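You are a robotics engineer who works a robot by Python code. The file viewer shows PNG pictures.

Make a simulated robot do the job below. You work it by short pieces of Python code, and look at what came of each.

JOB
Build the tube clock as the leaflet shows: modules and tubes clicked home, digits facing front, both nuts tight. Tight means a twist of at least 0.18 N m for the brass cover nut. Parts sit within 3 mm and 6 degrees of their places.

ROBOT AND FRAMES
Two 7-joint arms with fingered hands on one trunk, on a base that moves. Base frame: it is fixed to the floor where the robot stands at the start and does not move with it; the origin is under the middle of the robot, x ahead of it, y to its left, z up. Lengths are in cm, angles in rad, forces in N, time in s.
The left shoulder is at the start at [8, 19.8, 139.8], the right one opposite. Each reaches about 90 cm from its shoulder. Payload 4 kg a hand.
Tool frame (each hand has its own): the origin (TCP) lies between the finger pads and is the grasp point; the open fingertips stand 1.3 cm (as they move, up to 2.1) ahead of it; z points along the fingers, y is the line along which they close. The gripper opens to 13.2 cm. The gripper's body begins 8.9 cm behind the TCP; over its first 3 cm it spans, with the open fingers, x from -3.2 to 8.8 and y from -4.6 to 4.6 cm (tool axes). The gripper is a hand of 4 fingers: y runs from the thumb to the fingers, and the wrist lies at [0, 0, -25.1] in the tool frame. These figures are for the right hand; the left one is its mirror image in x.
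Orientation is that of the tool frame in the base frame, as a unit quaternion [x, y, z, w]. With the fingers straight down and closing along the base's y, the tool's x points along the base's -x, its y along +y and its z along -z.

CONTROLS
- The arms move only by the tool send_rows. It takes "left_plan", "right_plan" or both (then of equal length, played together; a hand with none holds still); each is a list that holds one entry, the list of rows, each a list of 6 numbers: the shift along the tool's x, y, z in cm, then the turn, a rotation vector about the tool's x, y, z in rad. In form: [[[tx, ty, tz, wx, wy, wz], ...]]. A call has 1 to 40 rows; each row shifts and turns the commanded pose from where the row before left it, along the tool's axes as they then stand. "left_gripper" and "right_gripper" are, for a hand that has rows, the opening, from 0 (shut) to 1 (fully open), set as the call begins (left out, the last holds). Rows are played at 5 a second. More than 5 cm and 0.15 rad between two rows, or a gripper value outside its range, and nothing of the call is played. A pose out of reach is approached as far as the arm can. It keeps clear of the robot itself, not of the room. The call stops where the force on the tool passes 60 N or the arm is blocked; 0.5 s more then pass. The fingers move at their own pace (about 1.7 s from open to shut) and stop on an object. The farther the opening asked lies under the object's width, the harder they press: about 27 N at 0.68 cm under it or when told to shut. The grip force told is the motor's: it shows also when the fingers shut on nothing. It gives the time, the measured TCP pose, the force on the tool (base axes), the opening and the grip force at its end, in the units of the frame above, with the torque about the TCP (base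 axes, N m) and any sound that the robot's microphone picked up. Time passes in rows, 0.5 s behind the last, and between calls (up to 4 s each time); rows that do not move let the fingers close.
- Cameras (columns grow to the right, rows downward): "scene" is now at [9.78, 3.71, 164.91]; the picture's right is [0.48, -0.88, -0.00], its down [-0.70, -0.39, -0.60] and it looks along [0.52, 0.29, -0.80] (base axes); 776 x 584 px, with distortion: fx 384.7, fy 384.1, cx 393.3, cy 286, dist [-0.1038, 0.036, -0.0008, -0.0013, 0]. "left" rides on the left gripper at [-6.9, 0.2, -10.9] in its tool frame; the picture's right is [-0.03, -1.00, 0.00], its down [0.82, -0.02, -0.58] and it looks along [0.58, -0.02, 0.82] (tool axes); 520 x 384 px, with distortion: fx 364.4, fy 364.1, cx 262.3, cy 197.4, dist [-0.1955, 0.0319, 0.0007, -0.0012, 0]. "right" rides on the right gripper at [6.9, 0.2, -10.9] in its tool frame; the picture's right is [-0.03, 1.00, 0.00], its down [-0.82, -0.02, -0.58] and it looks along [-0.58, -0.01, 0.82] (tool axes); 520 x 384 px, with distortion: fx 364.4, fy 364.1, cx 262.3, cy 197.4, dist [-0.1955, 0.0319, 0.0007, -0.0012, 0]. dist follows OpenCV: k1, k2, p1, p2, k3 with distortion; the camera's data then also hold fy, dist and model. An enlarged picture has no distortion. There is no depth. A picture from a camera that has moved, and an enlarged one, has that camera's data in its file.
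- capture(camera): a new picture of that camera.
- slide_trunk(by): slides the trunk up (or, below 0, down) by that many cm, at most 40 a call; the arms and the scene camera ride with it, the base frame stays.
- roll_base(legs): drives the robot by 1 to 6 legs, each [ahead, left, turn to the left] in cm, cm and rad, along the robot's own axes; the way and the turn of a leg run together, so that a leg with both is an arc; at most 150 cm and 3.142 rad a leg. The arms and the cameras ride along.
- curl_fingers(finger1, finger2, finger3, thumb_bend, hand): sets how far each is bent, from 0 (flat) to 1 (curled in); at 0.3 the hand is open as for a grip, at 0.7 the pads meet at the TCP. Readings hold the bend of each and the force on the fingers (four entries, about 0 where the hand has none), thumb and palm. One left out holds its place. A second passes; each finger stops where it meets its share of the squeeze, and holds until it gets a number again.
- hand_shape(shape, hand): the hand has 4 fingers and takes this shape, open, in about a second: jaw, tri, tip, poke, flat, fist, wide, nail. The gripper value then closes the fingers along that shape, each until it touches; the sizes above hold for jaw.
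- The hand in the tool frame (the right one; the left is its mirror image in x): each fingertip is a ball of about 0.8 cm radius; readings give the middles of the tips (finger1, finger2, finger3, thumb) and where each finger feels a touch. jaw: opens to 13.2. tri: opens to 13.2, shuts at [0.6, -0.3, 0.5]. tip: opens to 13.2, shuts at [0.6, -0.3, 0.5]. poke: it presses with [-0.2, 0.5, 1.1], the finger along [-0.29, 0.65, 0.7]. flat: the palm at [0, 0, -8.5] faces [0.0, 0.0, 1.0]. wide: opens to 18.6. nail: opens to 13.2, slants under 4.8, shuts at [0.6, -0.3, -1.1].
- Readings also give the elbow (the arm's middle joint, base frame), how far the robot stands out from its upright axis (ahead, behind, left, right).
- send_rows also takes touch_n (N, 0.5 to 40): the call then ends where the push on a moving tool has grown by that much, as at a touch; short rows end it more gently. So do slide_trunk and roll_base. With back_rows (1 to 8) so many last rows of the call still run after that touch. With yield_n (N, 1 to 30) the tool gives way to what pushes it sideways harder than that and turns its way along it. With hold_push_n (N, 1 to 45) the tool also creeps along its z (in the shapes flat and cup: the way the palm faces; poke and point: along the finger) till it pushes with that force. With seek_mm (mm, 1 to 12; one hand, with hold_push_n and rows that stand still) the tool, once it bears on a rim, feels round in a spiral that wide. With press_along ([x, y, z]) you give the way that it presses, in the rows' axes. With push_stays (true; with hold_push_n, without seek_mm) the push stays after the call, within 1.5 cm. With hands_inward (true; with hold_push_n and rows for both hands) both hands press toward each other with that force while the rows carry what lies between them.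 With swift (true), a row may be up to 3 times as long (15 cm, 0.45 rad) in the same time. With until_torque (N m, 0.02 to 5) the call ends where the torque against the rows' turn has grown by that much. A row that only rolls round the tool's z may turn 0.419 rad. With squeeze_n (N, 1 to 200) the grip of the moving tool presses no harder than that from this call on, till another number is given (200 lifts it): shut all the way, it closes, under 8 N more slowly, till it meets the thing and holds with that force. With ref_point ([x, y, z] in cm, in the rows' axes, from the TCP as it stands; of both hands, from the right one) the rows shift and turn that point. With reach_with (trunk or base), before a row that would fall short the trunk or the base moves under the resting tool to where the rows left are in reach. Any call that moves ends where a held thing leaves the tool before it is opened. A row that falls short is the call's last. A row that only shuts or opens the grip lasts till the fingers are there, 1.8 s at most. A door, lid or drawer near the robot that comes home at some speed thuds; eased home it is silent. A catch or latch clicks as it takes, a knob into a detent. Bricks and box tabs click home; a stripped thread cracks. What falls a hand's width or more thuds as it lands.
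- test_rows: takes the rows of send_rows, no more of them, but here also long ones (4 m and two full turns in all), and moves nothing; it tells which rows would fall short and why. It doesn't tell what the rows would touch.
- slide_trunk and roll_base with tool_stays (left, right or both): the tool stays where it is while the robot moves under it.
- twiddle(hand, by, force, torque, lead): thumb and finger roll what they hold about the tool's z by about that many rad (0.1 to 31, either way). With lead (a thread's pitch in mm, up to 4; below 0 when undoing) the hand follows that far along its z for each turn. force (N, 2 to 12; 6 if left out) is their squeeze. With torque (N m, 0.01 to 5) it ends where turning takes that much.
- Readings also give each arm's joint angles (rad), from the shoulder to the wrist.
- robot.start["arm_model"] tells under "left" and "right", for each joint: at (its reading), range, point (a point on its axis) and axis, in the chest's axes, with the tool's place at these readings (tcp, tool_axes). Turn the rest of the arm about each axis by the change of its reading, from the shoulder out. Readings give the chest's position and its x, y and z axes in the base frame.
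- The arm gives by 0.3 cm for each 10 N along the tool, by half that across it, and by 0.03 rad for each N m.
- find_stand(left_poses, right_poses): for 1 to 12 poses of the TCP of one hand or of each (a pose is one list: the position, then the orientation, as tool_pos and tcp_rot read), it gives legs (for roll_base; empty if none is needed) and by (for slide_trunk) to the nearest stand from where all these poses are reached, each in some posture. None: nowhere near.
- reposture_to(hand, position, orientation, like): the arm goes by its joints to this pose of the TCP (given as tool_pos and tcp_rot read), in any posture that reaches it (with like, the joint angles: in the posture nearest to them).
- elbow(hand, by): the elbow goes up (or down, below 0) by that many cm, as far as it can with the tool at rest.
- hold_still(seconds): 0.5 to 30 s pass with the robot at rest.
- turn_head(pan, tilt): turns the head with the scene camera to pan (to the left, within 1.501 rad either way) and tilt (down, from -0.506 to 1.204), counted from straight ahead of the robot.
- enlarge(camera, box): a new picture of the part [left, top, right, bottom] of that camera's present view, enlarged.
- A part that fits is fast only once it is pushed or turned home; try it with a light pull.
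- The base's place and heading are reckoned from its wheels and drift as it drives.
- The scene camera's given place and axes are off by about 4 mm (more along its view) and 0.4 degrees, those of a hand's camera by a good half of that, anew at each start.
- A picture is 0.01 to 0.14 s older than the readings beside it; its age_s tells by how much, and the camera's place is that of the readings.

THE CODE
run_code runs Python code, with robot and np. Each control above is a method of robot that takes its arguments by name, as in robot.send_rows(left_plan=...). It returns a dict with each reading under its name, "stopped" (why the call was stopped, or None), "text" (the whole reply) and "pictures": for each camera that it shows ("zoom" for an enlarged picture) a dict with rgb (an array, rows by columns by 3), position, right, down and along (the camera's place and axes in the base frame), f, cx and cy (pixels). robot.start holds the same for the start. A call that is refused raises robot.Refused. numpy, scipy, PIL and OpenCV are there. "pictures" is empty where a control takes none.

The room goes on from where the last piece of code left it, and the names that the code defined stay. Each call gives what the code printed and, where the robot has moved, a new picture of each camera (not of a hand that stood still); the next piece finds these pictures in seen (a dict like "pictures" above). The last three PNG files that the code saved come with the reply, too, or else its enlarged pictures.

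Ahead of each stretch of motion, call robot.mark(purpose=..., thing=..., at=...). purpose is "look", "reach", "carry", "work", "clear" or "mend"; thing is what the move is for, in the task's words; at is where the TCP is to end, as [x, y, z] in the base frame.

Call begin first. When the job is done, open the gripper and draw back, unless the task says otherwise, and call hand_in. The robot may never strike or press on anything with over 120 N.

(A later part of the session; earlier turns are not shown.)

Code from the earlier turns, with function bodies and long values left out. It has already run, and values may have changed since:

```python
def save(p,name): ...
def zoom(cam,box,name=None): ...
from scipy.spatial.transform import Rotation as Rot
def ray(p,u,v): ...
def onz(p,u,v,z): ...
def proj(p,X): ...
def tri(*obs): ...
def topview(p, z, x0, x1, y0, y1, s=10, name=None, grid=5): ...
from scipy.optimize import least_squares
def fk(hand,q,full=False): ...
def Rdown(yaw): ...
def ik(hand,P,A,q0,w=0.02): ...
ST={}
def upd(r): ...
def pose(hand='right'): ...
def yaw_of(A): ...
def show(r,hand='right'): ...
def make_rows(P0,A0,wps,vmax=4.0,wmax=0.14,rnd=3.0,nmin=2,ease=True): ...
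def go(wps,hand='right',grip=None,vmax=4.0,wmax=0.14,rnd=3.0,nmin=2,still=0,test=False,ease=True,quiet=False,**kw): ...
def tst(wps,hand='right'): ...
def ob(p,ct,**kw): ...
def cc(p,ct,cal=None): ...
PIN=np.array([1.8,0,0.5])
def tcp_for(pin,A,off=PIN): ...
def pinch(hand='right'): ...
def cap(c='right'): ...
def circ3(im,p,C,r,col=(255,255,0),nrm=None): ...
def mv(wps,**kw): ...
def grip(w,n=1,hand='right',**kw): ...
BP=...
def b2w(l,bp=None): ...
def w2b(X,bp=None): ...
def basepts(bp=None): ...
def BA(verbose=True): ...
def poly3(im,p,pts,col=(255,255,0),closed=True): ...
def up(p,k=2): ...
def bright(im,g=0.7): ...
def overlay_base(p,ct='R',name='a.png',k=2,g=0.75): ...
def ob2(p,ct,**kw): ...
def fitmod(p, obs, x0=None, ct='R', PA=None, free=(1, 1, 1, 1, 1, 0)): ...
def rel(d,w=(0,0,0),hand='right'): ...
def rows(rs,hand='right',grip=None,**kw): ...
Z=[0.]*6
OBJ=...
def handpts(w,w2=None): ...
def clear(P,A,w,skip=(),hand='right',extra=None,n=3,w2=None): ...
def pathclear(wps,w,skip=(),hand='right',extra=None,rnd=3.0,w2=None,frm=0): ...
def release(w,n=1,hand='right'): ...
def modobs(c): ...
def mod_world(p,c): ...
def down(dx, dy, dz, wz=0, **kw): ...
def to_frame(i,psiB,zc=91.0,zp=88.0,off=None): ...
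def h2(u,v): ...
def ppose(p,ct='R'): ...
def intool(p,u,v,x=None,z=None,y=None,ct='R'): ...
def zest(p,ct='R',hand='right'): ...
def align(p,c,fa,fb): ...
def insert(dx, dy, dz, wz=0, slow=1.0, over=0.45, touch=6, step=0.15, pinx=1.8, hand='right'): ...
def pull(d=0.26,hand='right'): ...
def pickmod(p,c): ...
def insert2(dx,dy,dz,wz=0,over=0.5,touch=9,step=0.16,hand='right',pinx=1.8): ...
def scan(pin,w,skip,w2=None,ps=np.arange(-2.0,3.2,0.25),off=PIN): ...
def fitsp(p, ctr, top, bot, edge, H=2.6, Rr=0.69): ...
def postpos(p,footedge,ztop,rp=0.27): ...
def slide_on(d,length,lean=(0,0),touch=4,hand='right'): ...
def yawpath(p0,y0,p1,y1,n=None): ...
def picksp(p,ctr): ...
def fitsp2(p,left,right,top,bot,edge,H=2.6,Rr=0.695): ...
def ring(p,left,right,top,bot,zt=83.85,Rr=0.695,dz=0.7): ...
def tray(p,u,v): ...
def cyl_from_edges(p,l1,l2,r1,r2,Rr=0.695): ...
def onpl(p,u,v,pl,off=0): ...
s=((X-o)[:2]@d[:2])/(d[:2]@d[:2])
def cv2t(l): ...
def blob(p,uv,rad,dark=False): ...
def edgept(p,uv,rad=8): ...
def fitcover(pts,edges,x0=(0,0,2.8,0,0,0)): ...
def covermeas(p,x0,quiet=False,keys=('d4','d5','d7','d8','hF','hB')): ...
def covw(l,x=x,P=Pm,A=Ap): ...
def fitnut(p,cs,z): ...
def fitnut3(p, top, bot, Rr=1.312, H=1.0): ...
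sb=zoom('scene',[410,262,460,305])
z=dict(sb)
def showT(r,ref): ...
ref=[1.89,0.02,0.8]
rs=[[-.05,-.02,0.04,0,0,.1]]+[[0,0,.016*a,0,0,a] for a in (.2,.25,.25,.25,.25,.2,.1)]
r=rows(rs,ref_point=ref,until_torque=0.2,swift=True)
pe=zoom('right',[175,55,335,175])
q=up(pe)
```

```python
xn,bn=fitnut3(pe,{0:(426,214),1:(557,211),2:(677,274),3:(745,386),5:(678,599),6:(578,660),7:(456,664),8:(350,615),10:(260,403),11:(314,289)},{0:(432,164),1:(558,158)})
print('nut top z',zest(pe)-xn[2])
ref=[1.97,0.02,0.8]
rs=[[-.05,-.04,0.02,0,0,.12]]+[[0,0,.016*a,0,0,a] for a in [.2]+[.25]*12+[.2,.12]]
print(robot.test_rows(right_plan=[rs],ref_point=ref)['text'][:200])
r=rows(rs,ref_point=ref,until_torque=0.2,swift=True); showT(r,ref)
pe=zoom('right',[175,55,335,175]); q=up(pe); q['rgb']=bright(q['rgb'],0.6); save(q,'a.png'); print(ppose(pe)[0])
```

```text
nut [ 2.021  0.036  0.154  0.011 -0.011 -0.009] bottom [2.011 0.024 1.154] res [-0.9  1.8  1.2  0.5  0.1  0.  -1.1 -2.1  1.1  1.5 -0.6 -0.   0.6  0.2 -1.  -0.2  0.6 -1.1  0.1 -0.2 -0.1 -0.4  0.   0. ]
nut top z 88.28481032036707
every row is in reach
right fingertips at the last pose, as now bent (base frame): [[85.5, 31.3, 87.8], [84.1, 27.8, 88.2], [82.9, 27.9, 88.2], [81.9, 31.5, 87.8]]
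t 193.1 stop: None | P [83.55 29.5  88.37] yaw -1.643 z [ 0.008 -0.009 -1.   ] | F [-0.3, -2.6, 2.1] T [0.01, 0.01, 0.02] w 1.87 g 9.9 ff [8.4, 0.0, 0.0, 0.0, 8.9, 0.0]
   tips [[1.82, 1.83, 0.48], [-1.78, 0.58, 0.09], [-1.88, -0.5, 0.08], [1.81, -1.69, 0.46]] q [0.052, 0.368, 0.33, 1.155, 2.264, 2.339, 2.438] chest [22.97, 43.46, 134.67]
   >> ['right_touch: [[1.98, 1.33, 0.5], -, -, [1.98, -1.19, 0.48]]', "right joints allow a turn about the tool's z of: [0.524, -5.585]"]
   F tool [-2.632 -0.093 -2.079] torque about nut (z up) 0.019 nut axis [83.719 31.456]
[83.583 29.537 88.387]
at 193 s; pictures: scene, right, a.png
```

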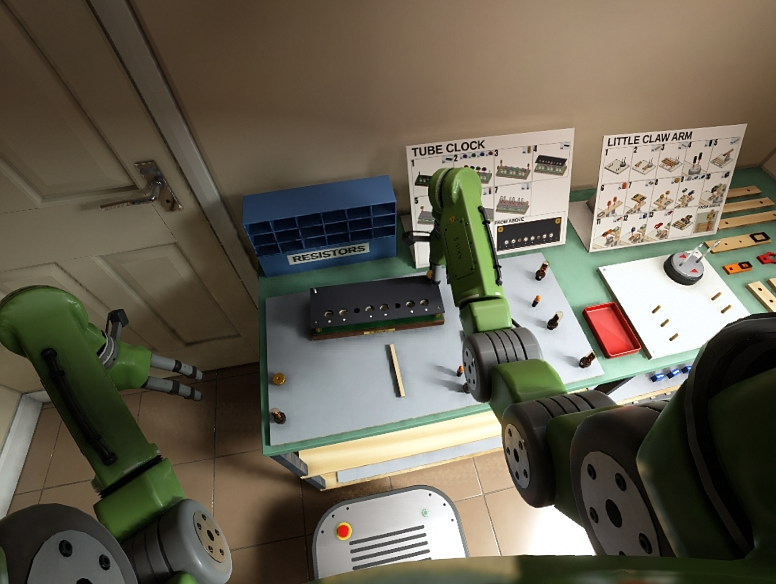

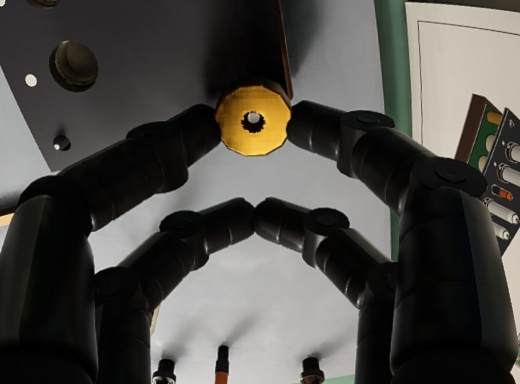

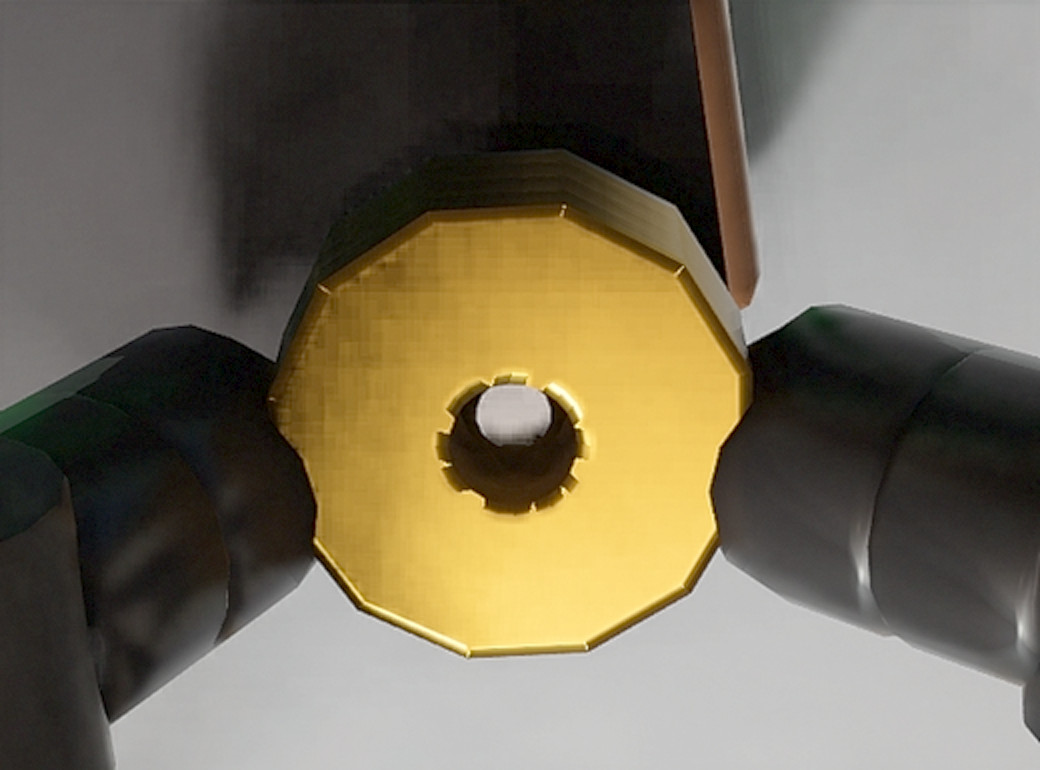

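```python
r=release(3.5)
pe=zoom('right',[205,75,305,165]); q=up(pe); q['rgb']=bright(q['rgb'],0.7); save(q,'a.png'); print(ppose(pe)[0])
sb=zoom('scene',[415,265,450,295]); z=dict(sb); z['rgb']=bright(sb['rgb'],0.6); save(z,'b.png')
```

```text
t 194.6 stop: None | P [83.62 29.67 88.29] yaw -1.639 z [ 0.01 -0.01 -1.  ] | F [-0.1, -0.1, 0.5] T [-0.01, 0.02, 0.04] w 3.56 g 0.1 ff [0.1, 0.0, 0.1, 0.1, 0.0, 0.0]
   tips [[1.79, 2.64, 0.51], [-1.81, 2.36, 0.5], [-1.8, -2.48, 0.5], [1.82, -2.48, 0.45]] q [0.051, 0.368, 0.33, 1.155, 2.265, 2.337, 2.436] chest [23.02, 43.5, 134.7]
   >> ["right joints allow a turn about the tool's z of: [0.524, -5.585]"]
[83.585 29.732 88.383]
at 195 s; pictures: scene, right, a.png, b.png
```

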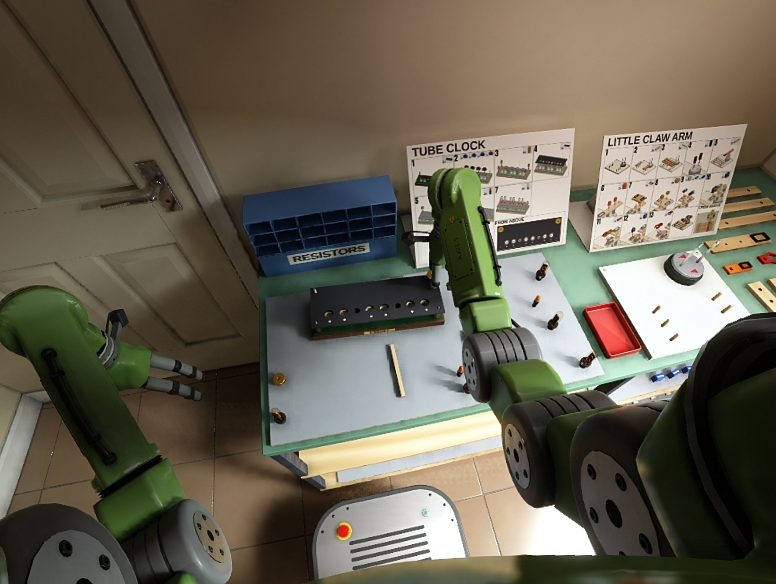

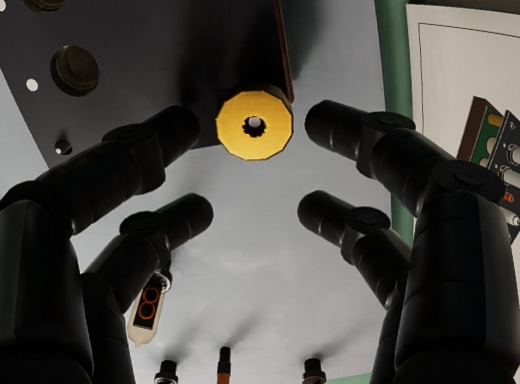

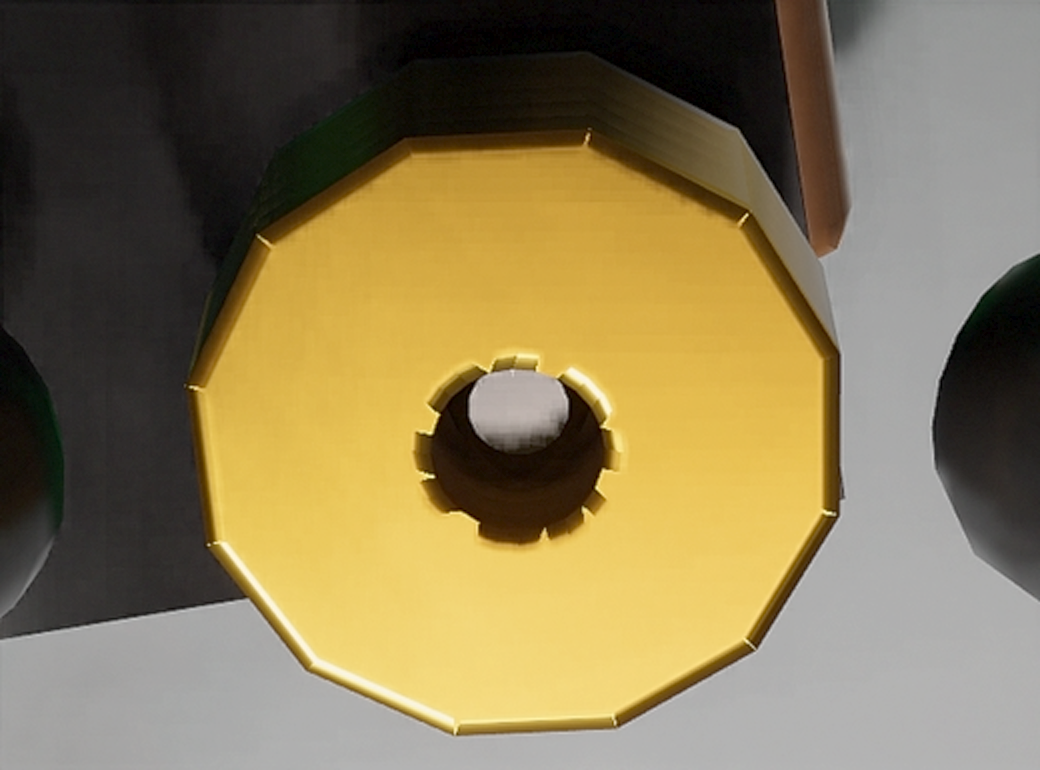

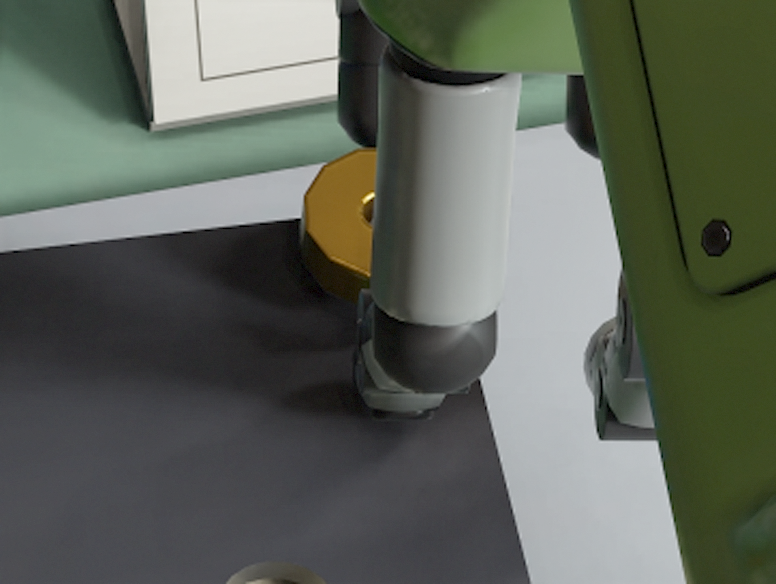

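```python
def nutstate(p,top,bot,post):
    xn,bn=fitnut3(p,top,bot)
    Rm=Rot.from_rotvec(xn[3:6]).as_matrix(); o,d=tray(p,*post); ax=np.array([0,0,1.])
    s=np.linalg.lstsq(np.c_[ax,-d],o-xn[:3],rcond=None)[0]
    print('post top below nut top %.3f'%s[0],'nut top z %.2f'%(zest(p)-xn[2])); return xn
xn=nutstate(pe,{0:(408,138),1:(590,128),2:(750,214),3:(840,353),4:(839,515),5:(757,650),6:(618,728),7:(455,737),8:(308,667),9:(206,546),10:(187,387),11:(257,233)},{0:(411,62),1:(586,52),2:(738,129)},(518,407))
```

```text
nut [ 1.928  0.111  0.075  0.015  0.001 -0.017] bottom [1.929 0.097 1.075] res [-0.7  0.1 -0.1  0.5 -0.1 -1.7 -0.2  0.6  0.  -0.  -0.4 -0.1 -0.6  0.4 -0.1 -0.3 -0.6  2.1  1.  -0.3  0.2 -0.4  0.6  1.   1.9 -1.1  0.  -0.5 -1.
 -0.2]
post top below nut top 0.465 nut top z 88.26
at 195 s; pictures: none, as the robot has not moved
```

```python
pq=zoom('right',[175,55,335,175])
_=nutstate(pq,{0:(430,240),1:(562,241),5:(660,623),6:(557,680),7:(440,680),8:(331,622),10:(256,412),11:(317,305)},{0:(436,183),1:(560,185)},(495,438))
_=nutstate(pq,{0:(426,214),1:(557,211),2:(677,274),3:(745,386),5:(678,599),6:(578,660),7:(456,664),8:(350,615),10:(260,403),11:(314,289)},{0:(432,164),1:(558,158)},(506,420))
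_=nutstate(pq,{0:(429,211),1:(564,204),2:(684,266),3:(751,376),5:(689,591),6:(588,650),7:(468,657),8:(357,607),10:(267,401),11:(319,286)},{1:(564,149),2:(677,206)},(513,413))
nb=zoom('right',[238,108,272,140]); q=up(nb); q['rgb']=bright(q['rgb'],0.45); save(q,'a.png')
```

```text
nut [ 1.865 -0.019  0.244  0.018 -0.001  0.044] bottom [ 1.864 -0.037  1.243] res [-0.5 -0.   0.3  0.1  0.5  1.6 -0.3 -0.9 -0.9 -1.1  0.9  1.2  1.  -0.3 -0.3 -0.4 -0.6  0.1 -0.1 -0.3]
post top below nut top 0.491 nut top z 88.09
nut [ 2.021  0.036  0.154  0.011 -0.011 -0.009] bottom [2.011 0.024 1.154] res [-0.9  1.8  1.2  0.5  0.1  0.  -1.1 -2.1  1.1  1.5 -0.6 -0.   0.6  0.2 -1.  -0.2  0.6 -1.1  0.1 -0.2 -0.1 -0.4  0.   0. ]
post top below nut top 0.461 nut top z 88.18
nut [ 2.06   0.079  0.144  0.004  0.014 -0.022] bottom [2.074 0.075 1.143] res [-0.2  1.   0.1  1.  -0.2  0.3 -0.1 -1.3  0.6  0.9 -0.3  0.6 -0.2 -0.1  0.5  0.7  0.5 -1.8  0.1 -0.4 -0.1 -0.6 -0.7 -0.3]
post top below nut top 0.474 nut top z 88.19
at 195 s; pictures: a.png
```

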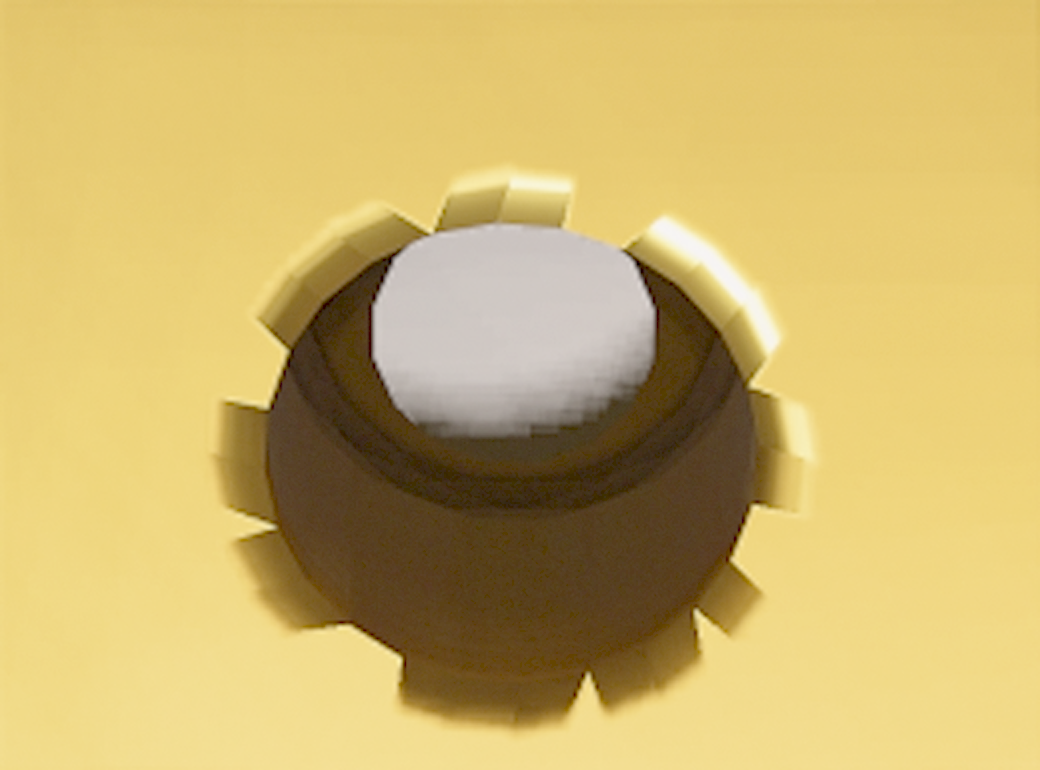

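```python
import inspect
p=cap('right'); save(up(p) if False else p,'a.png') if False else None
print(ST.keys())
print(PIN,OBJ)
```

```text
dict_keys(['stopped', 'clock', 'left_tool_pos', 'left_tcp_rot', 'left_wrist_force', 'left_torque', 'left_width', 'left_gripper_force', 'left_shape', 'left_bend', 'left_finger forces', 'left_fingertips', 'left_joint angles', 'left_elbow', 'right_tool_pos', 'right_tcp_rot', 'right_wrist_force', 'right_torque', 'right_width', 'right_gripper_force', 'right_shape', 'right_bend', 'right_finger forces', 'right_fingertips', 'right_joint angles', 'right_elbow', 'trunk travel left (down, up)', 'robot x, y, heading', 'stands out', 'chest position', 'chest axes', 'head pan, tilt', 'right hand out of reach, approached as far as the arm can', "right joints allow a turn about the tool's z of", 'left_mean force', 'right_mean force', 'right_touch', 'heard', 'stopped in row 14 (right hand)', 'stopped in row 10 (right hand)', 'stopped in row 13 (right hand)', 'stopped in row 11 (right hand)', 'stopped in row 15 (right hand)', 'stopped in row 17 (right hand)', 'stopped in row 7 (right hand)', 'stopped in row 19 (right hand)', 'stopped in row 1 (right hand)', 'stopped in row 18 (right hand)'])
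[1.8 0.  0.5] {'T1': (np.float64(54.64133868565621), np.float64(64.66861424817091), 1.2, 88.4), 'T2': (np.float64(58.85132170342824), np.float64(26.345187728795914), 1.2, 88.4), 'T3': (np.float64(75.54193135987964), np.float64(18.845612236365042), 1.2, 88.4), 'T4': (np.float64(86.33724852254883), np.float64(3.6260348813556433), 1.2, 88.4), 'T5': (np.float64(72.27360446647054), np.float64(4.552301024164507), 1.2, 88.4), 'T6': (np.float64(62.42703333629901), np.float64(-0.13748956261672873), 1.2, 88.4), 'lampA': (62.2, 27.7, 0.65, 85.2), 'lampB': (78.18, 7.03, 0.65, 85.2), 'nutL': (62.97, 65.85, 1.4, 82.4), 'BL': (np.float64(81.617907960114), np.float64(58.38029636576537), 0.3, np.float64(87.90277834918238)), 'BR': (np.float64(83.79529614103905), np.float64(31.696408270148474), 0.3, np.float64(87.90277834918238)), 'FL': (np.float64(73.63814614593446), np.float64(57.72915291176304), 0.3, np.float64(87.01265432803164)), 'FR': (np.float64(75.8155343268595), np.float64(31.045264816146144), 0.3, np.float64(87.01265432803164)), 'cov-1_-12': (np.float64(76.59734411254459), np.float64(32.01386792754062), 2.1, 86.68), 'cov-1_-10': (np.float64(76.39467752664073), np.float64(34.505639637581105), 2.1, 86.68), 'cov-1_-7': (np.float64(76.19201094073686), np.float64(36.997411347621586), 2.1, 86.68), 'cov-1_-5': (np.float64(75.98934435483301), np.float64(39.489183057662075), 2.1, 86.68), 'cov-1_-2': (np.float64(75.78667776892914), np.float64(41.980954767702556), 2.1, 86.68), 'cov-1_0': (np.float64(75.58401118302528), np.float64(44.47272647774304), 2.1, 86.68), 'cov-1_2': (np.float64(75.38134459712143), np.float64(46.96449818778352), 2.1, 86.68), 'cov-1_5': (np.float64(75.17867801121756), np.float64(49.456269897824), 2.1, 86.68), 'cov-1_7': (np.float64(74.9760114253137), np.float64(51.94804160786449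), 2.1, 86.68), 'cov-1_10': (np.float64(74.77334483940983), np.float64(54.43981331790497), 2.1, 86.68), 'cov-1_12': (np.float64(74.57067825350597), np.float64(56.93158502794545), 2.1, 86.68), 'cov2_-12': (np.float64(79.58747016459317), np.float64(32.25706783062526), 2.1, 86.68), 'cov2_-10': (np.float64(79.38480357868931), np.float64(34.74883954066574), 2.1, 86.68), 'cov2_-7': (np.float64(79.18213699278544), np.float64(37.24061125070622), 2.1, 86.68), 'cov2_-5': (np.float64(78.97947040688159), np.float64(39.73238296074671), 2.1, 86.68), 'cov2_-2': (np.float64(78.77680382097772), np.float64(42.22415467078719), 2.1, 86.68), 'cov2_0': (np.float64(78.57413723507386), np.float64(44.715926380827675), 2.1, 86.68), 'cov2_2': (np.float64(78.37147064917), np.float64(47.207698090868156), 2.1, 86.68), 'cov2_5': (np.float64(78.16880406326614), np.float64(49.69946980090864), 2.1, 86.68), 'cov2_7': (np.float64(77.96613747736228), np.float64(52.191241510949126), 2.1, 86.68), 'cov2_10': (np.float64(77.76347089145841), np.float64(54.68301322098961), 2.1, 86.68), 'cov2_12': (np.float64(77.56080430555456), np.float64(57.17478493103009), 2.1, 86.68), 'cov5_-12': (np.float64(82.776937953445), np.float64(32.5164810605822), 2.1, 86.68), 'cov5_-10': (np.float64(82.57427136754114), np.float64(35.00825277062268), 2.1, 86.68), 'cov5_-7': (np.float64(82.37160478163727), np.float64(37.500024480663164), 2.1, 86.68), 'cov5_-5': (np.float64(82.16893819573342), np.float64(39.99179619070365), 2.1, 86.68), 'cov5_-2': (np.float64(81.96627160982955), np.float64(42.483567900744134), 2.1, 86.68), 'cov5_0': (np.float64(81.76360502392569), np.float64(44.975339610784616), 2.1, 86.68), 'cov5_2': (np.float64(81.56093843802184), np.float64(47.4671113208251), 2.1, 86.68), 'cov5_5': (np.float64(81.35827185211797), np.float64(49.95888303086558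), 2.1, 86.68), 'cov5_7': (np.float64(81.15560526621411), np.float64(52.45065474090607), 2.1, 86.68), 'cov5_10': (np.float64(80.95293868031024), np.float64(54.94242645094655), 2.1, 86.68), 'cov5_12': (np.float64(80.75027209440638), np.float64(57.43419816098703), 2.1, 86.68)}
at 195 s; pictures: none, as the robot has not moved
```

```python
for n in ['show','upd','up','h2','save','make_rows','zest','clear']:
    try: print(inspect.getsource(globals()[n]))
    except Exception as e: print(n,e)
p=cap('right'); up(p,'a.png') if up.__code__.co_argcount>1 else None
s=cap('scene'); save(s,'s.png')
print({k:ST[k] for k in ST if k.startswith('right_')})
```

```text
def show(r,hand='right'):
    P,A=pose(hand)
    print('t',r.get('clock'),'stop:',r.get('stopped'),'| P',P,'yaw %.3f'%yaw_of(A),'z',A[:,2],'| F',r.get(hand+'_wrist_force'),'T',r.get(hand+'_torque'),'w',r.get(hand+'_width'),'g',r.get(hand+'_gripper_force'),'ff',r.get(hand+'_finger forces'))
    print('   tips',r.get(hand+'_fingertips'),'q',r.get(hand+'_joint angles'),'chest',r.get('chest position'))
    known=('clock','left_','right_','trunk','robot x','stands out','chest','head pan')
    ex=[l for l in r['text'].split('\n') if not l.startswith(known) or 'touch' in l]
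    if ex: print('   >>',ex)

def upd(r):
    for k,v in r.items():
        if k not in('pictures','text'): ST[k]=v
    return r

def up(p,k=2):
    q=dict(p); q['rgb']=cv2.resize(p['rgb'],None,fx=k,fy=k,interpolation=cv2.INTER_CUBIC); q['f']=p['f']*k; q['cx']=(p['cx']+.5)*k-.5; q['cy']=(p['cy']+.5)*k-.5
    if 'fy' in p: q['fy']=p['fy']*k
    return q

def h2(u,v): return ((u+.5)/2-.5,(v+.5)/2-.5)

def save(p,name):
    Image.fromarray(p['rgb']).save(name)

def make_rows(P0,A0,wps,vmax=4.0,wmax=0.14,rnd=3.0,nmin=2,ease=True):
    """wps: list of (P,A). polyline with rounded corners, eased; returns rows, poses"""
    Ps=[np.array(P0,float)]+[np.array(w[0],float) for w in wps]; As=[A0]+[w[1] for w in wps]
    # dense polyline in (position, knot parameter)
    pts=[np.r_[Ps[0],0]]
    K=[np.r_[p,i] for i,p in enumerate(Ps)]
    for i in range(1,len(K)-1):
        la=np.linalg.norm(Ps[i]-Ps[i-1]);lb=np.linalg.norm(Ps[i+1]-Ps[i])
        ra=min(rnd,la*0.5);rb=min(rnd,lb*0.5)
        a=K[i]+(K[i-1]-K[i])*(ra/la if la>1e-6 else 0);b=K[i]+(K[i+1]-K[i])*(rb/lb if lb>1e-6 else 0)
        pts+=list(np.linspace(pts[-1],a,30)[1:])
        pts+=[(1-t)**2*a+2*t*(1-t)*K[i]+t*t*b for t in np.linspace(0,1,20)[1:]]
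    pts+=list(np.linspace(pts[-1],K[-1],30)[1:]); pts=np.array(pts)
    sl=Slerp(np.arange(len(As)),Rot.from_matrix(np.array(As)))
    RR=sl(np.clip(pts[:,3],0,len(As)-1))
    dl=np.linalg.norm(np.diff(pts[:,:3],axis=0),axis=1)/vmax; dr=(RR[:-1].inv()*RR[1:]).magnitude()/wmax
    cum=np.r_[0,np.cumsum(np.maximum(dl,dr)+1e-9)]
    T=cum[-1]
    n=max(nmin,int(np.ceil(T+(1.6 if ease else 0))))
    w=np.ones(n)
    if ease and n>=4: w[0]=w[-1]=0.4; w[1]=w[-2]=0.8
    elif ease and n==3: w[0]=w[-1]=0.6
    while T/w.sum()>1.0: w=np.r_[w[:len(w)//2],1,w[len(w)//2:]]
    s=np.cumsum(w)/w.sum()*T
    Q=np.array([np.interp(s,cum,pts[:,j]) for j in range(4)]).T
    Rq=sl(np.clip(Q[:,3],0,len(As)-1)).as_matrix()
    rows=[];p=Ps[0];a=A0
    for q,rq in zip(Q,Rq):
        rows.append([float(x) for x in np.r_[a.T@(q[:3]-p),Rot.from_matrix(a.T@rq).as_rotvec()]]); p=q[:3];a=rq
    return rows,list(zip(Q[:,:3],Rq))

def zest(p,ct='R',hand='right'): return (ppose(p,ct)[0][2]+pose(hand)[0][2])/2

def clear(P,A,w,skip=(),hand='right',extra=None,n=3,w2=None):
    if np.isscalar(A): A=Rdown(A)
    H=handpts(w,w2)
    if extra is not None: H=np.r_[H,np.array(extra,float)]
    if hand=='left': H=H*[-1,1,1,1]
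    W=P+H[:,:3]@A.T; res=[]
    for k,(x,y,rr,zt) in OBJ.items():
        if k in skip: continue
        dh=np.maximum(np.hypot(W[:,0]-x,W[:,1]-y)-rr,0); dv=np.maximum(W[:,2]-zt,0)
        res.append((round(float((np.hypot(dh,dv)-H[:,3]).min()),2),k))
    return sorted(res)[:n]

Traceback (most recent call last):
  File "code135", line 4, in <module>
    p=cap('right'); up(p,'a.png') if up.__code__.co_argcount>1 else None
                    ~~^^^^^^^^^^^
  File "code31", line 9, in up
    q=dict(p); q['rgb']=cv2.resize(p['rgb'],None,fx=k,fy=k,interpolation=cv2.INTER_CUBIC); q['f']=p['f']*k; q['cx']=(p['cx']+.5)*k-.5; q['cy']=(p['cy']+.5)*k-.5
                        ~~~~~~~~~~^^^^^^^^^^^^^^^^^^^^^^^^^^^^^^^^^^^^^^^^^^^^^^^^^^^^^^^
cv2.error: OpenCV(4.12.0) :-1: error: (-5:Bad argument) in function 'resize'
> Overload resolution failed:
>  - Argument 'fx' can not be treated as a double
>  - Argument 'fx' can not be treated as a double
at 195 s; pictures: none, as the robot has not moved
```

```python
p=cap('right'); save(up(p),'a.png')
s=cap('scene'); save(s,'s.png')
uv=proj(cc(s,'S'),[83.78,31.72,87.5]); print(uv)
z=zoom('scene',[uv[0]-50,uv[1]-38,uv[0]+50,uv[1]+38],'z.png')
print({k:ST[k] for k in ST if k.startswith('right_')})
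```

```text
[431.705 276.765]
{'right_tool_pos': [83.62, 29.67, 88.29], 'right_tcp_rot': [0.731, 0.683, 0.0, 0.007], 'right_wrist_force': [-0.1, -0.1, 0.5], 'right_torque': [-0.01, 0.02, 0.04], 'right_width': 3.56, 'right_gripper_force': 0.1, 'right_shape': 'tip', 'right_bend': [0.59, 0.6, 0.6, 0.59], 'right_finger forces': [0.1, 0.0, 0.1, 0.1, 0.0, 0.0], 'right_fingertips': [[1.79, 2.64, 0.51], [-1.81, 2.36, 0.5], [-1.8, -2.48, 0.5], [1.82, -2.48, 0.45]], 'right_joint angles': [0.051, 0.368, 0.33, 1.155, 2.265, 2.337, 2.436], 'right_elbow': [52.91, 26.86, 108.69], 'right_mean force': [-0.01, -1.12, 0.66], 'right_touch': [[1.98, 1.33, 0.5], None, None, [1.98, -1.19, 0.48]]}
at 195 s; pictures: a.png, s.png, z.png
```

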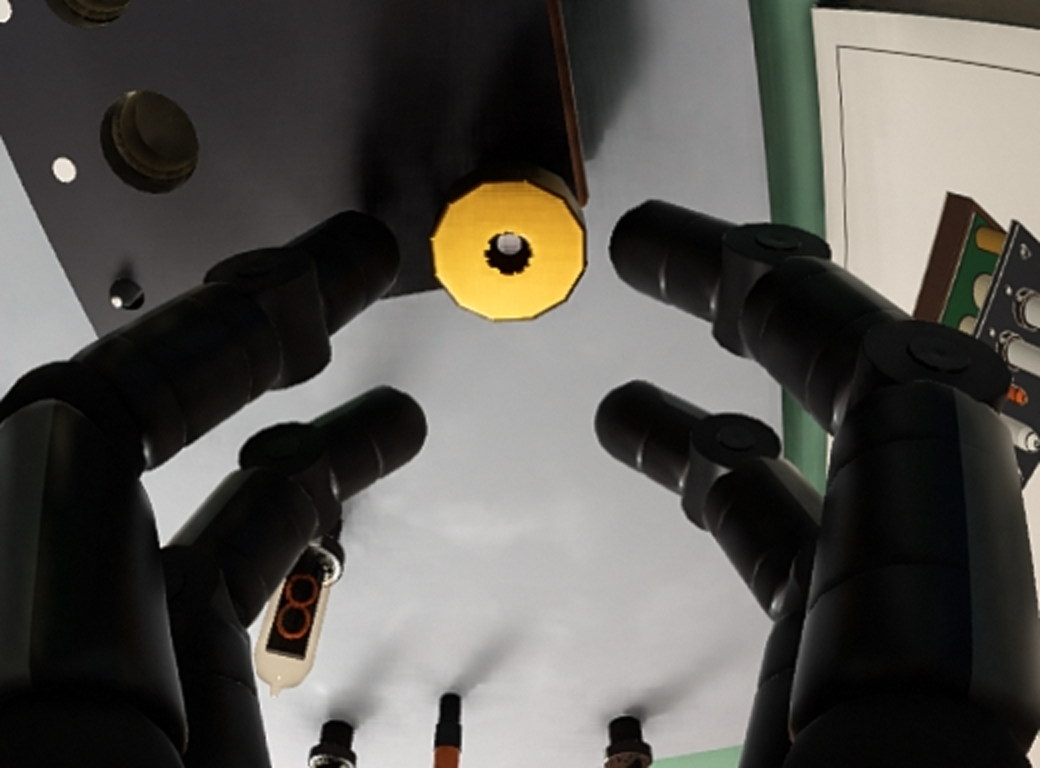

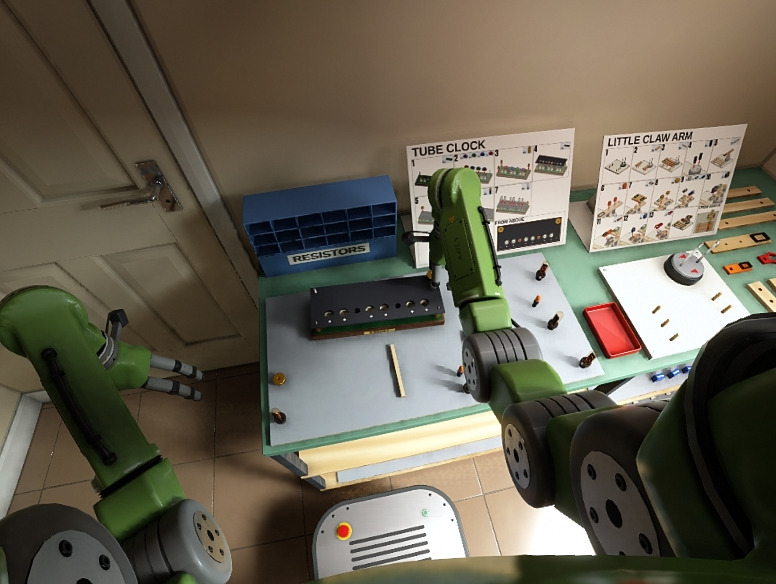

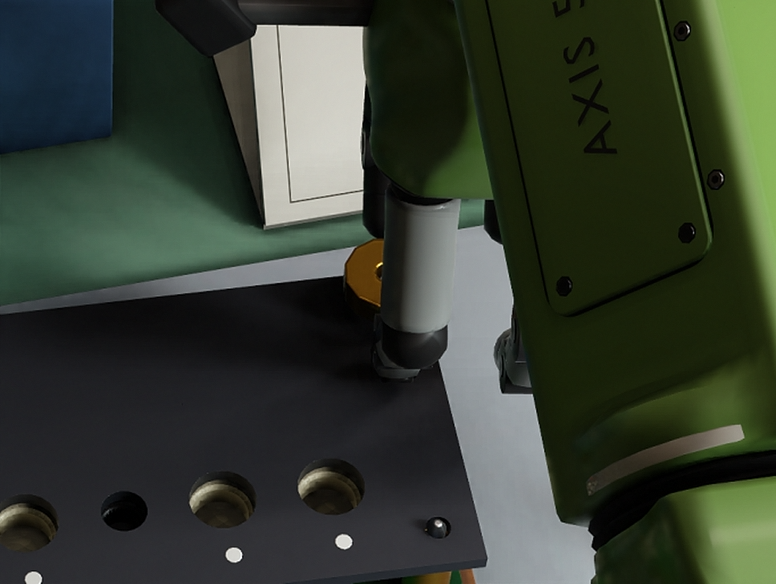

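```python
P,A=pose(); N=P+A@np.array([1.93,0.11,0.4]); y0=yaw_of(A); print(N,y0)
tgt=np.array([N[0],N[1],88.3])
rs,_=make_rows(P,A,[(tgt,Rdown(y0+0.40))],vmax=1.0,wmax=0.145,ease=False,nmin=3)
rem=np.pi*10/6-0.40
w=np.r_[.7,np.ones(11),.7,.35]; w=w/w.sum()*rem
rs=rs+[[0,0,0,0,0,-float(a)] for a in w]
print(np.round(rs,3))
t=robot.test_rows(right_plan=[rs])['text']; print(t)
if t.startswith('every row'):
    robot.mark(purpose='work',thing='right brass nut',at=[float(v) for v in tgt])
    r=rows(rs,grip=3.3)
    p=cap('right'); save(up(p),'a.png')
```

```text
[83.865 31.584 87.873] -1.6386627697500138
[[ 0.642  0.038 -0.009  0.003  0.004 -0.133]
 [ 0.631  0.123 -0.007  0.003  0.004 -0.133]
 [ 0.609  0.206 -0.005  0.003  0.004 -0.133]
 [ 0.     0.     0.     0.     0.    -0.266]
 [ 0.     0.     0.     0.     0.    -0.379]
 [ 0.     0.     0.     0.     0.    -0.379]
 [ 0.     0.     0.     0.     0.    -0.379]
 [ 0.     0.     0.     0.     0.    -0.379]
 [ 0.     0.     0.     0.     0.    -0.379]
 [ 0.     0.     0.     0.     0.    -0.379]
 [ 0.     0.     0.     0.     0.    -0.379]
 [ 0.     0.     0.     0.     0.    -0.379]
 [ 0.     0.     0.     0.     0.    -0.379]
 [ 0.     0.     0.     0.     0.    -0.379]
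 [ 0.     0.     0.     0.     0.    -0.379]
 [ 0.     0.     0.     0.     0.    -0.266]
 [ 0.     0.     0.     0.     0.    -0.133]]
every row is in reach
right fingertips at the last pose, as now bent (base frame): [[86.6, 30.0, 87.8], [83.3, 28.6, 87.8], [81.1, 33.0, 87.8], [84.4, 34.6, 87.8]]
t 198.4 stop: None | P [83.83 31.51 88.31] yaw -2.686 z [-0.006  0.001 -1.   ] | F [1.0, -0.7, -0.5] T [0.0, 0.0, 0.0] w 3.16 g 0.1 ff [0.1, 0.1, 0.1, 0.0, 0.0, 0.0]
   tips [[1.86, 2.44, 0.5], [-1.81, 2.36, 0.5], [-1.76, -2.44, 0.51], [1.82, -2.48, 0.45]] q [0.019, 0.201, 0.892, 0.59, 2.435, 2.082, -2.606] chest [23.01, 43.5, 134.7]
   >> ["right joints allow a turn about the tool's z of: [5.76, -0.524]"]
at 198 s; pictures: scene, right, a.png
```

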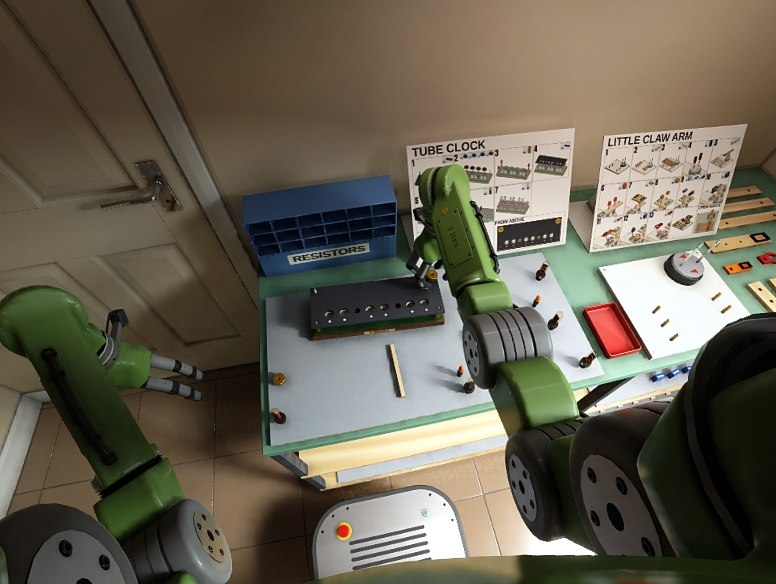

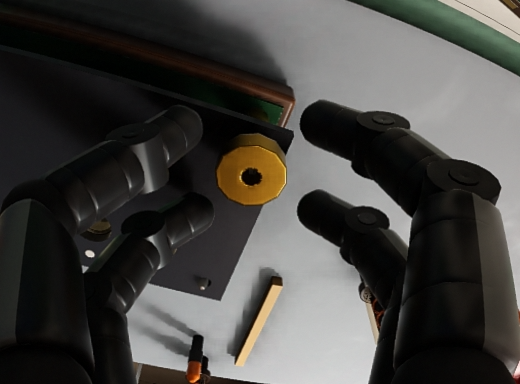

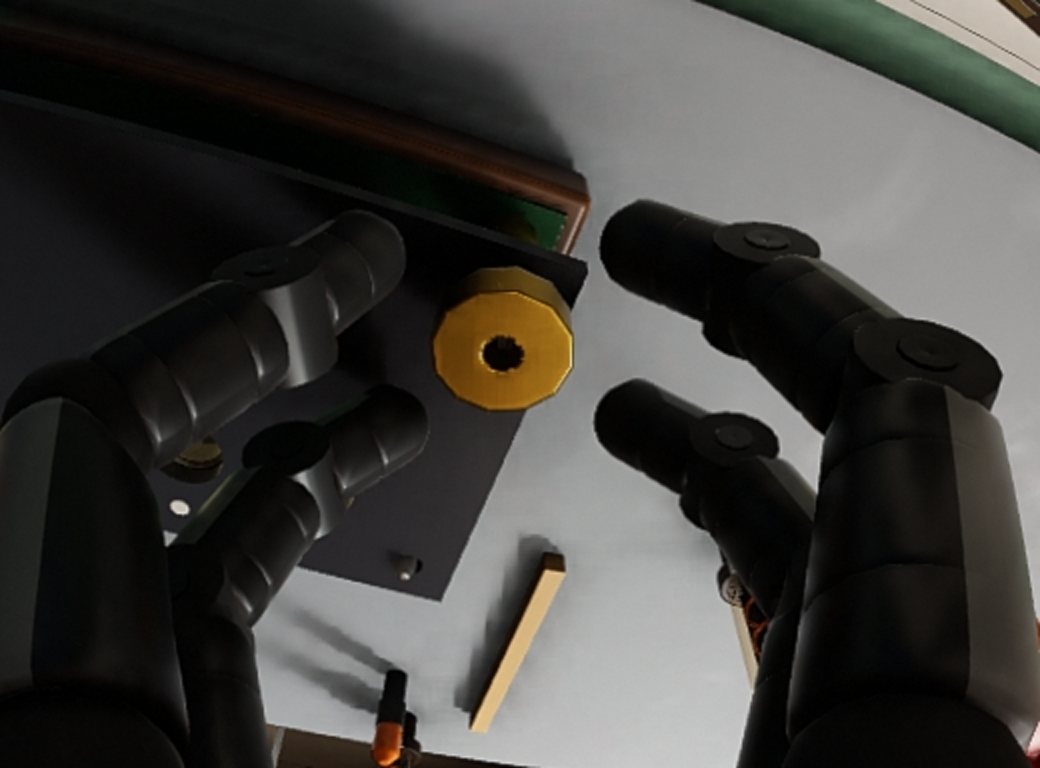

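```python
z=zoom('right',[190,122,312,212],'z.png'); print(z['rgb'].shape,z['f'],z['cx'],z['cy'])
zn=z
```

```text
(385, 520, 3) 1529.3 308.4 322.5
at 198 s; pictures: z.png
```

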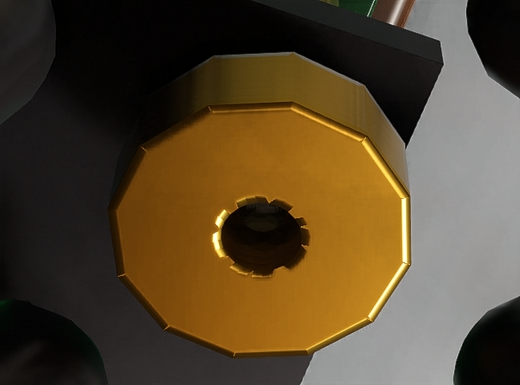

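```python
def fitz(z,top,bot=None,x0=(0,0,0.1),Rr=1.312,H=1.0,a0=-15,fixtilt=False):
    P,A=ppose(z); q=cc(z,'R'); bot=bot or {}
    def f(x):
        Rm=Rot.from_rotvec(x[3:6]).as_matrix(); e=[]
        for dct,h in ((top,0.04),(bot,H-0.04)):
            for i,uv in dct.items():
                a=np.radians(a0+30*i); e+=list(proj(q,P+A@(x[:3]+Rm@np.array([Rr*np.cos(a),Rr*np.sin(a),h])))-np.array(uv))
        if fixtilt: e+=[x[3]*1e3,x[4]*1e3]
        return np.array(e)
    s=least_squares(f,list(x0)+[0,0,0]); print('nut',s.x,'rms',np.sqrt((s.fun**2).mean())); return s.x
top=dict(enumerate([(208,106),(295,102),(366,138),(409,198),(411,264),(371,322),(309,354),(234,356),(164,329),(119,276),(110,209),(143,148)]))
bot={0:(214,56),1:(294,53),2:(363,85)}
x=fitz(zn,top,bot); x2=fitz(zn,top,bot,fixtilt=True); print(zest(zn)-x[2])
```

```text
nut [-0.088 -0.097  0.186  0.003  0.011 -0.018] rms 0.8693589741555283
nut [-0.098 -0.099  0.205  0.     0.    -0.02 ] rms 0.9242057763093822
88.14071842222704
at 198 s; pictures: none, as the robot has not moved
```

```python
robot.mark(purpose='work',thing='right brass nut',at=[83.8,31.6,88.3])
r=rows([[-0.07,-0.13,0.0,0,0,-0.018],Z,Z,Z,Z],grip=0,squeeze_n=8)
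print(r.get('right_mean force'),r.get('right_touch'),r.get('right_bend'))
z=zoom('right',[190,122,312,212],'z.png')
```

```text
t 200.0 stop: None | P [83.81 31.64 88.38] yaw -2.671 z [-0.008 -0.002 -1.   ] | F [1.1, 1.2, -0.3] T [-0.02, -0.01, 0.01] w 0.0 g 6.2 ff [2.4, 0.0, 0.1, 0.1, 2.7, 0.0]
   tips [[1.82, 0.72, 0.52], [-1.81, 0.64, 0.51], [-1.78, -0.62, 0.44], [1.78, -0.74, 0.43]] q [0.017, 0.194, 0.92, 0.548, 2.452, 2.051, -2.602] chest [23.07, 43.52, 135.08]
   >> ['right_touch: [[1.29, 0.54, 0.45], -, -, [1.38, -0.34, 0.45]]', "right joints allow a turn about the tool's z of: [5.76, -0.524]"]
[0.34, 0.54, 0.07] [[1.29, 0.54, 0.45], None, None, [1.38, -0.34, 0.45]] [0.7, 0.71, 0.71, 0.7]
at 200 s; pictures: scene, right, z.png
```

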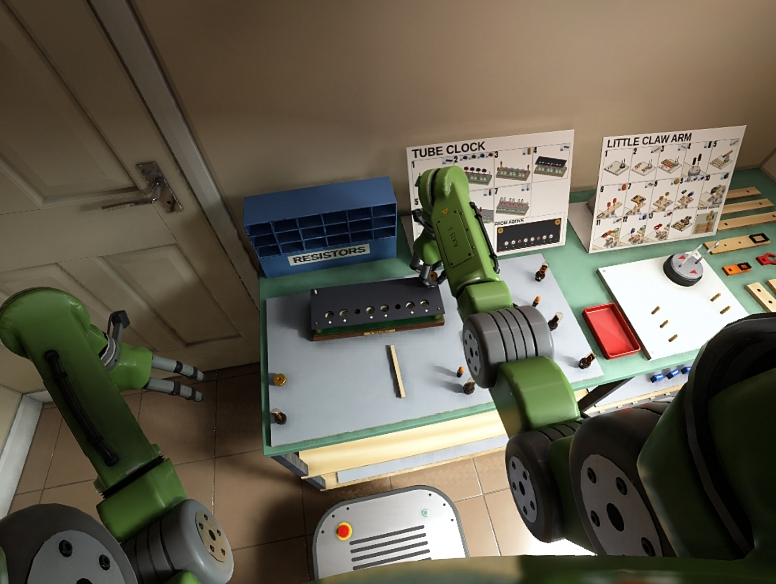

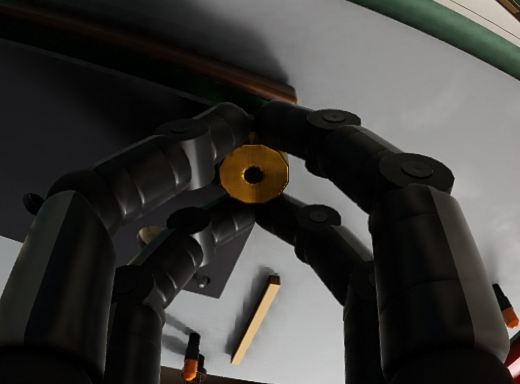

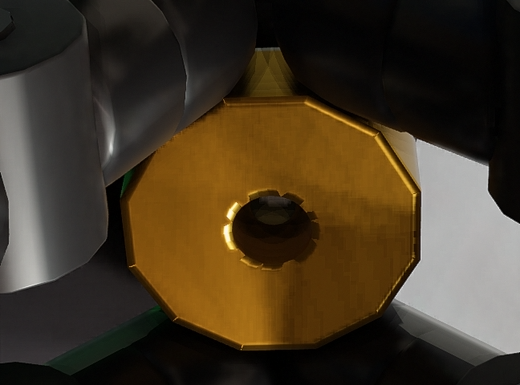

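```python
r=rows([[0.04,0,0.0,0,0,0],Z,Z,Z],grip=0,squeeze_n=22)
print(r.get('right_mean force'),r.get('right_touch'),r.get('right_bend'))
z=zoom('right',[190,122,312,212],'z.png')
```

```text
t 201.1 stop: None | P [83.83 31.68 88.33] yaw -2.671 z [-0.008 -0.002 -1.   ] | F [0.5, 0.3, 0.0] T [-0.01, -0.04, 0.06] w 0.0 g 15.9 ff [0.0, 0.1, 0.0, 0.0, 0.0, 0.1]
   tips [[1.84, 0.54, 0.27], [-1.78, 0.54, 0.46], [-1.78, -0.51, 0.36], [1.81, -0.63, 0.42]] q [0.016, 0.197, 0.916, 0.548, 2.454, 2.049, -2.601] chest [23.07, 43.51, 135.08]
   >> ["right joints allow a turn about the tool's z of: [5.76, -0.524]"]
[0.43, 0.47, -0.19] None [0.72, 0.71, 0.71, 0.71]
at 201 s; pictures: scene, z.png
```

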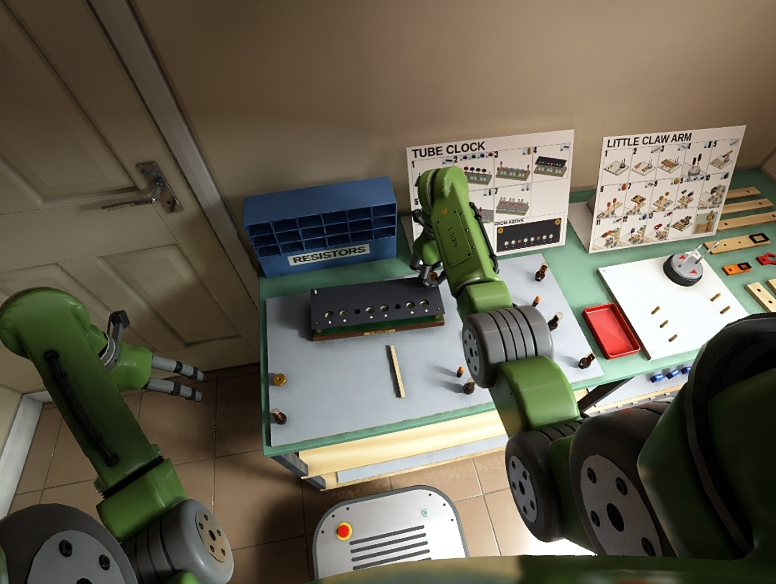

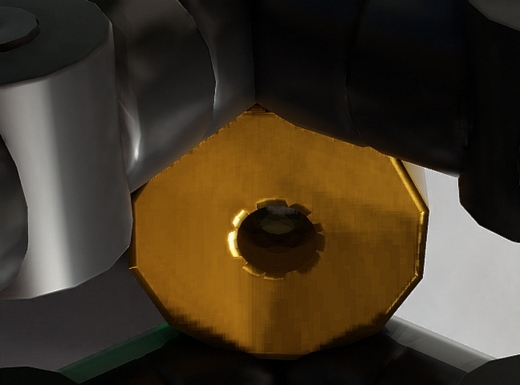

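```python
P,A=pose(); tgt=P+A@np.array([-1.82,-0.02,0])
robot.mark(purpose='mend',thing='right brass nut',at=[float(v) for v in tgt])
r=rows([Z,Z,[-0.4,0,0,0,0,0],[-0.8,-0.02,0,0,0,0],[-0.62,0,0,0,0,0]],grip=3.5)
z=zoom('right',[190,72,320,168],'z.png'); zn=z
p=cap('right'); save(up(p),'a.png')
```

```text
t 203.1 stop: None | P [82.14 30.67 88.24] yaw -2.672 z [-0.006 -0.001 -1.   ] | F [1.0, -0.1, 0.1] T [-0.01, 0.03, 0.0] w 3.46 g 0.0 ff [0.1, 0.1, 0.0, 0.0, 0.1, 0.0]
   tips [[1.79, 2.58, 0.49], [-1.81, 2.56, 0.49], [-1.87, -2.53, 0.57], [1.83, -2.51, 0.55]] q [0.03, 0.099, 0.986, 0.595, 2.438, 2.077, -2.628] chest [22.9, 43.44, 135.15]
   >> ["right joints allow a turn about the tool's z of: [5.76, -0.349]"]
at 203 s; pictures: scene, right, z.png, a.png
```

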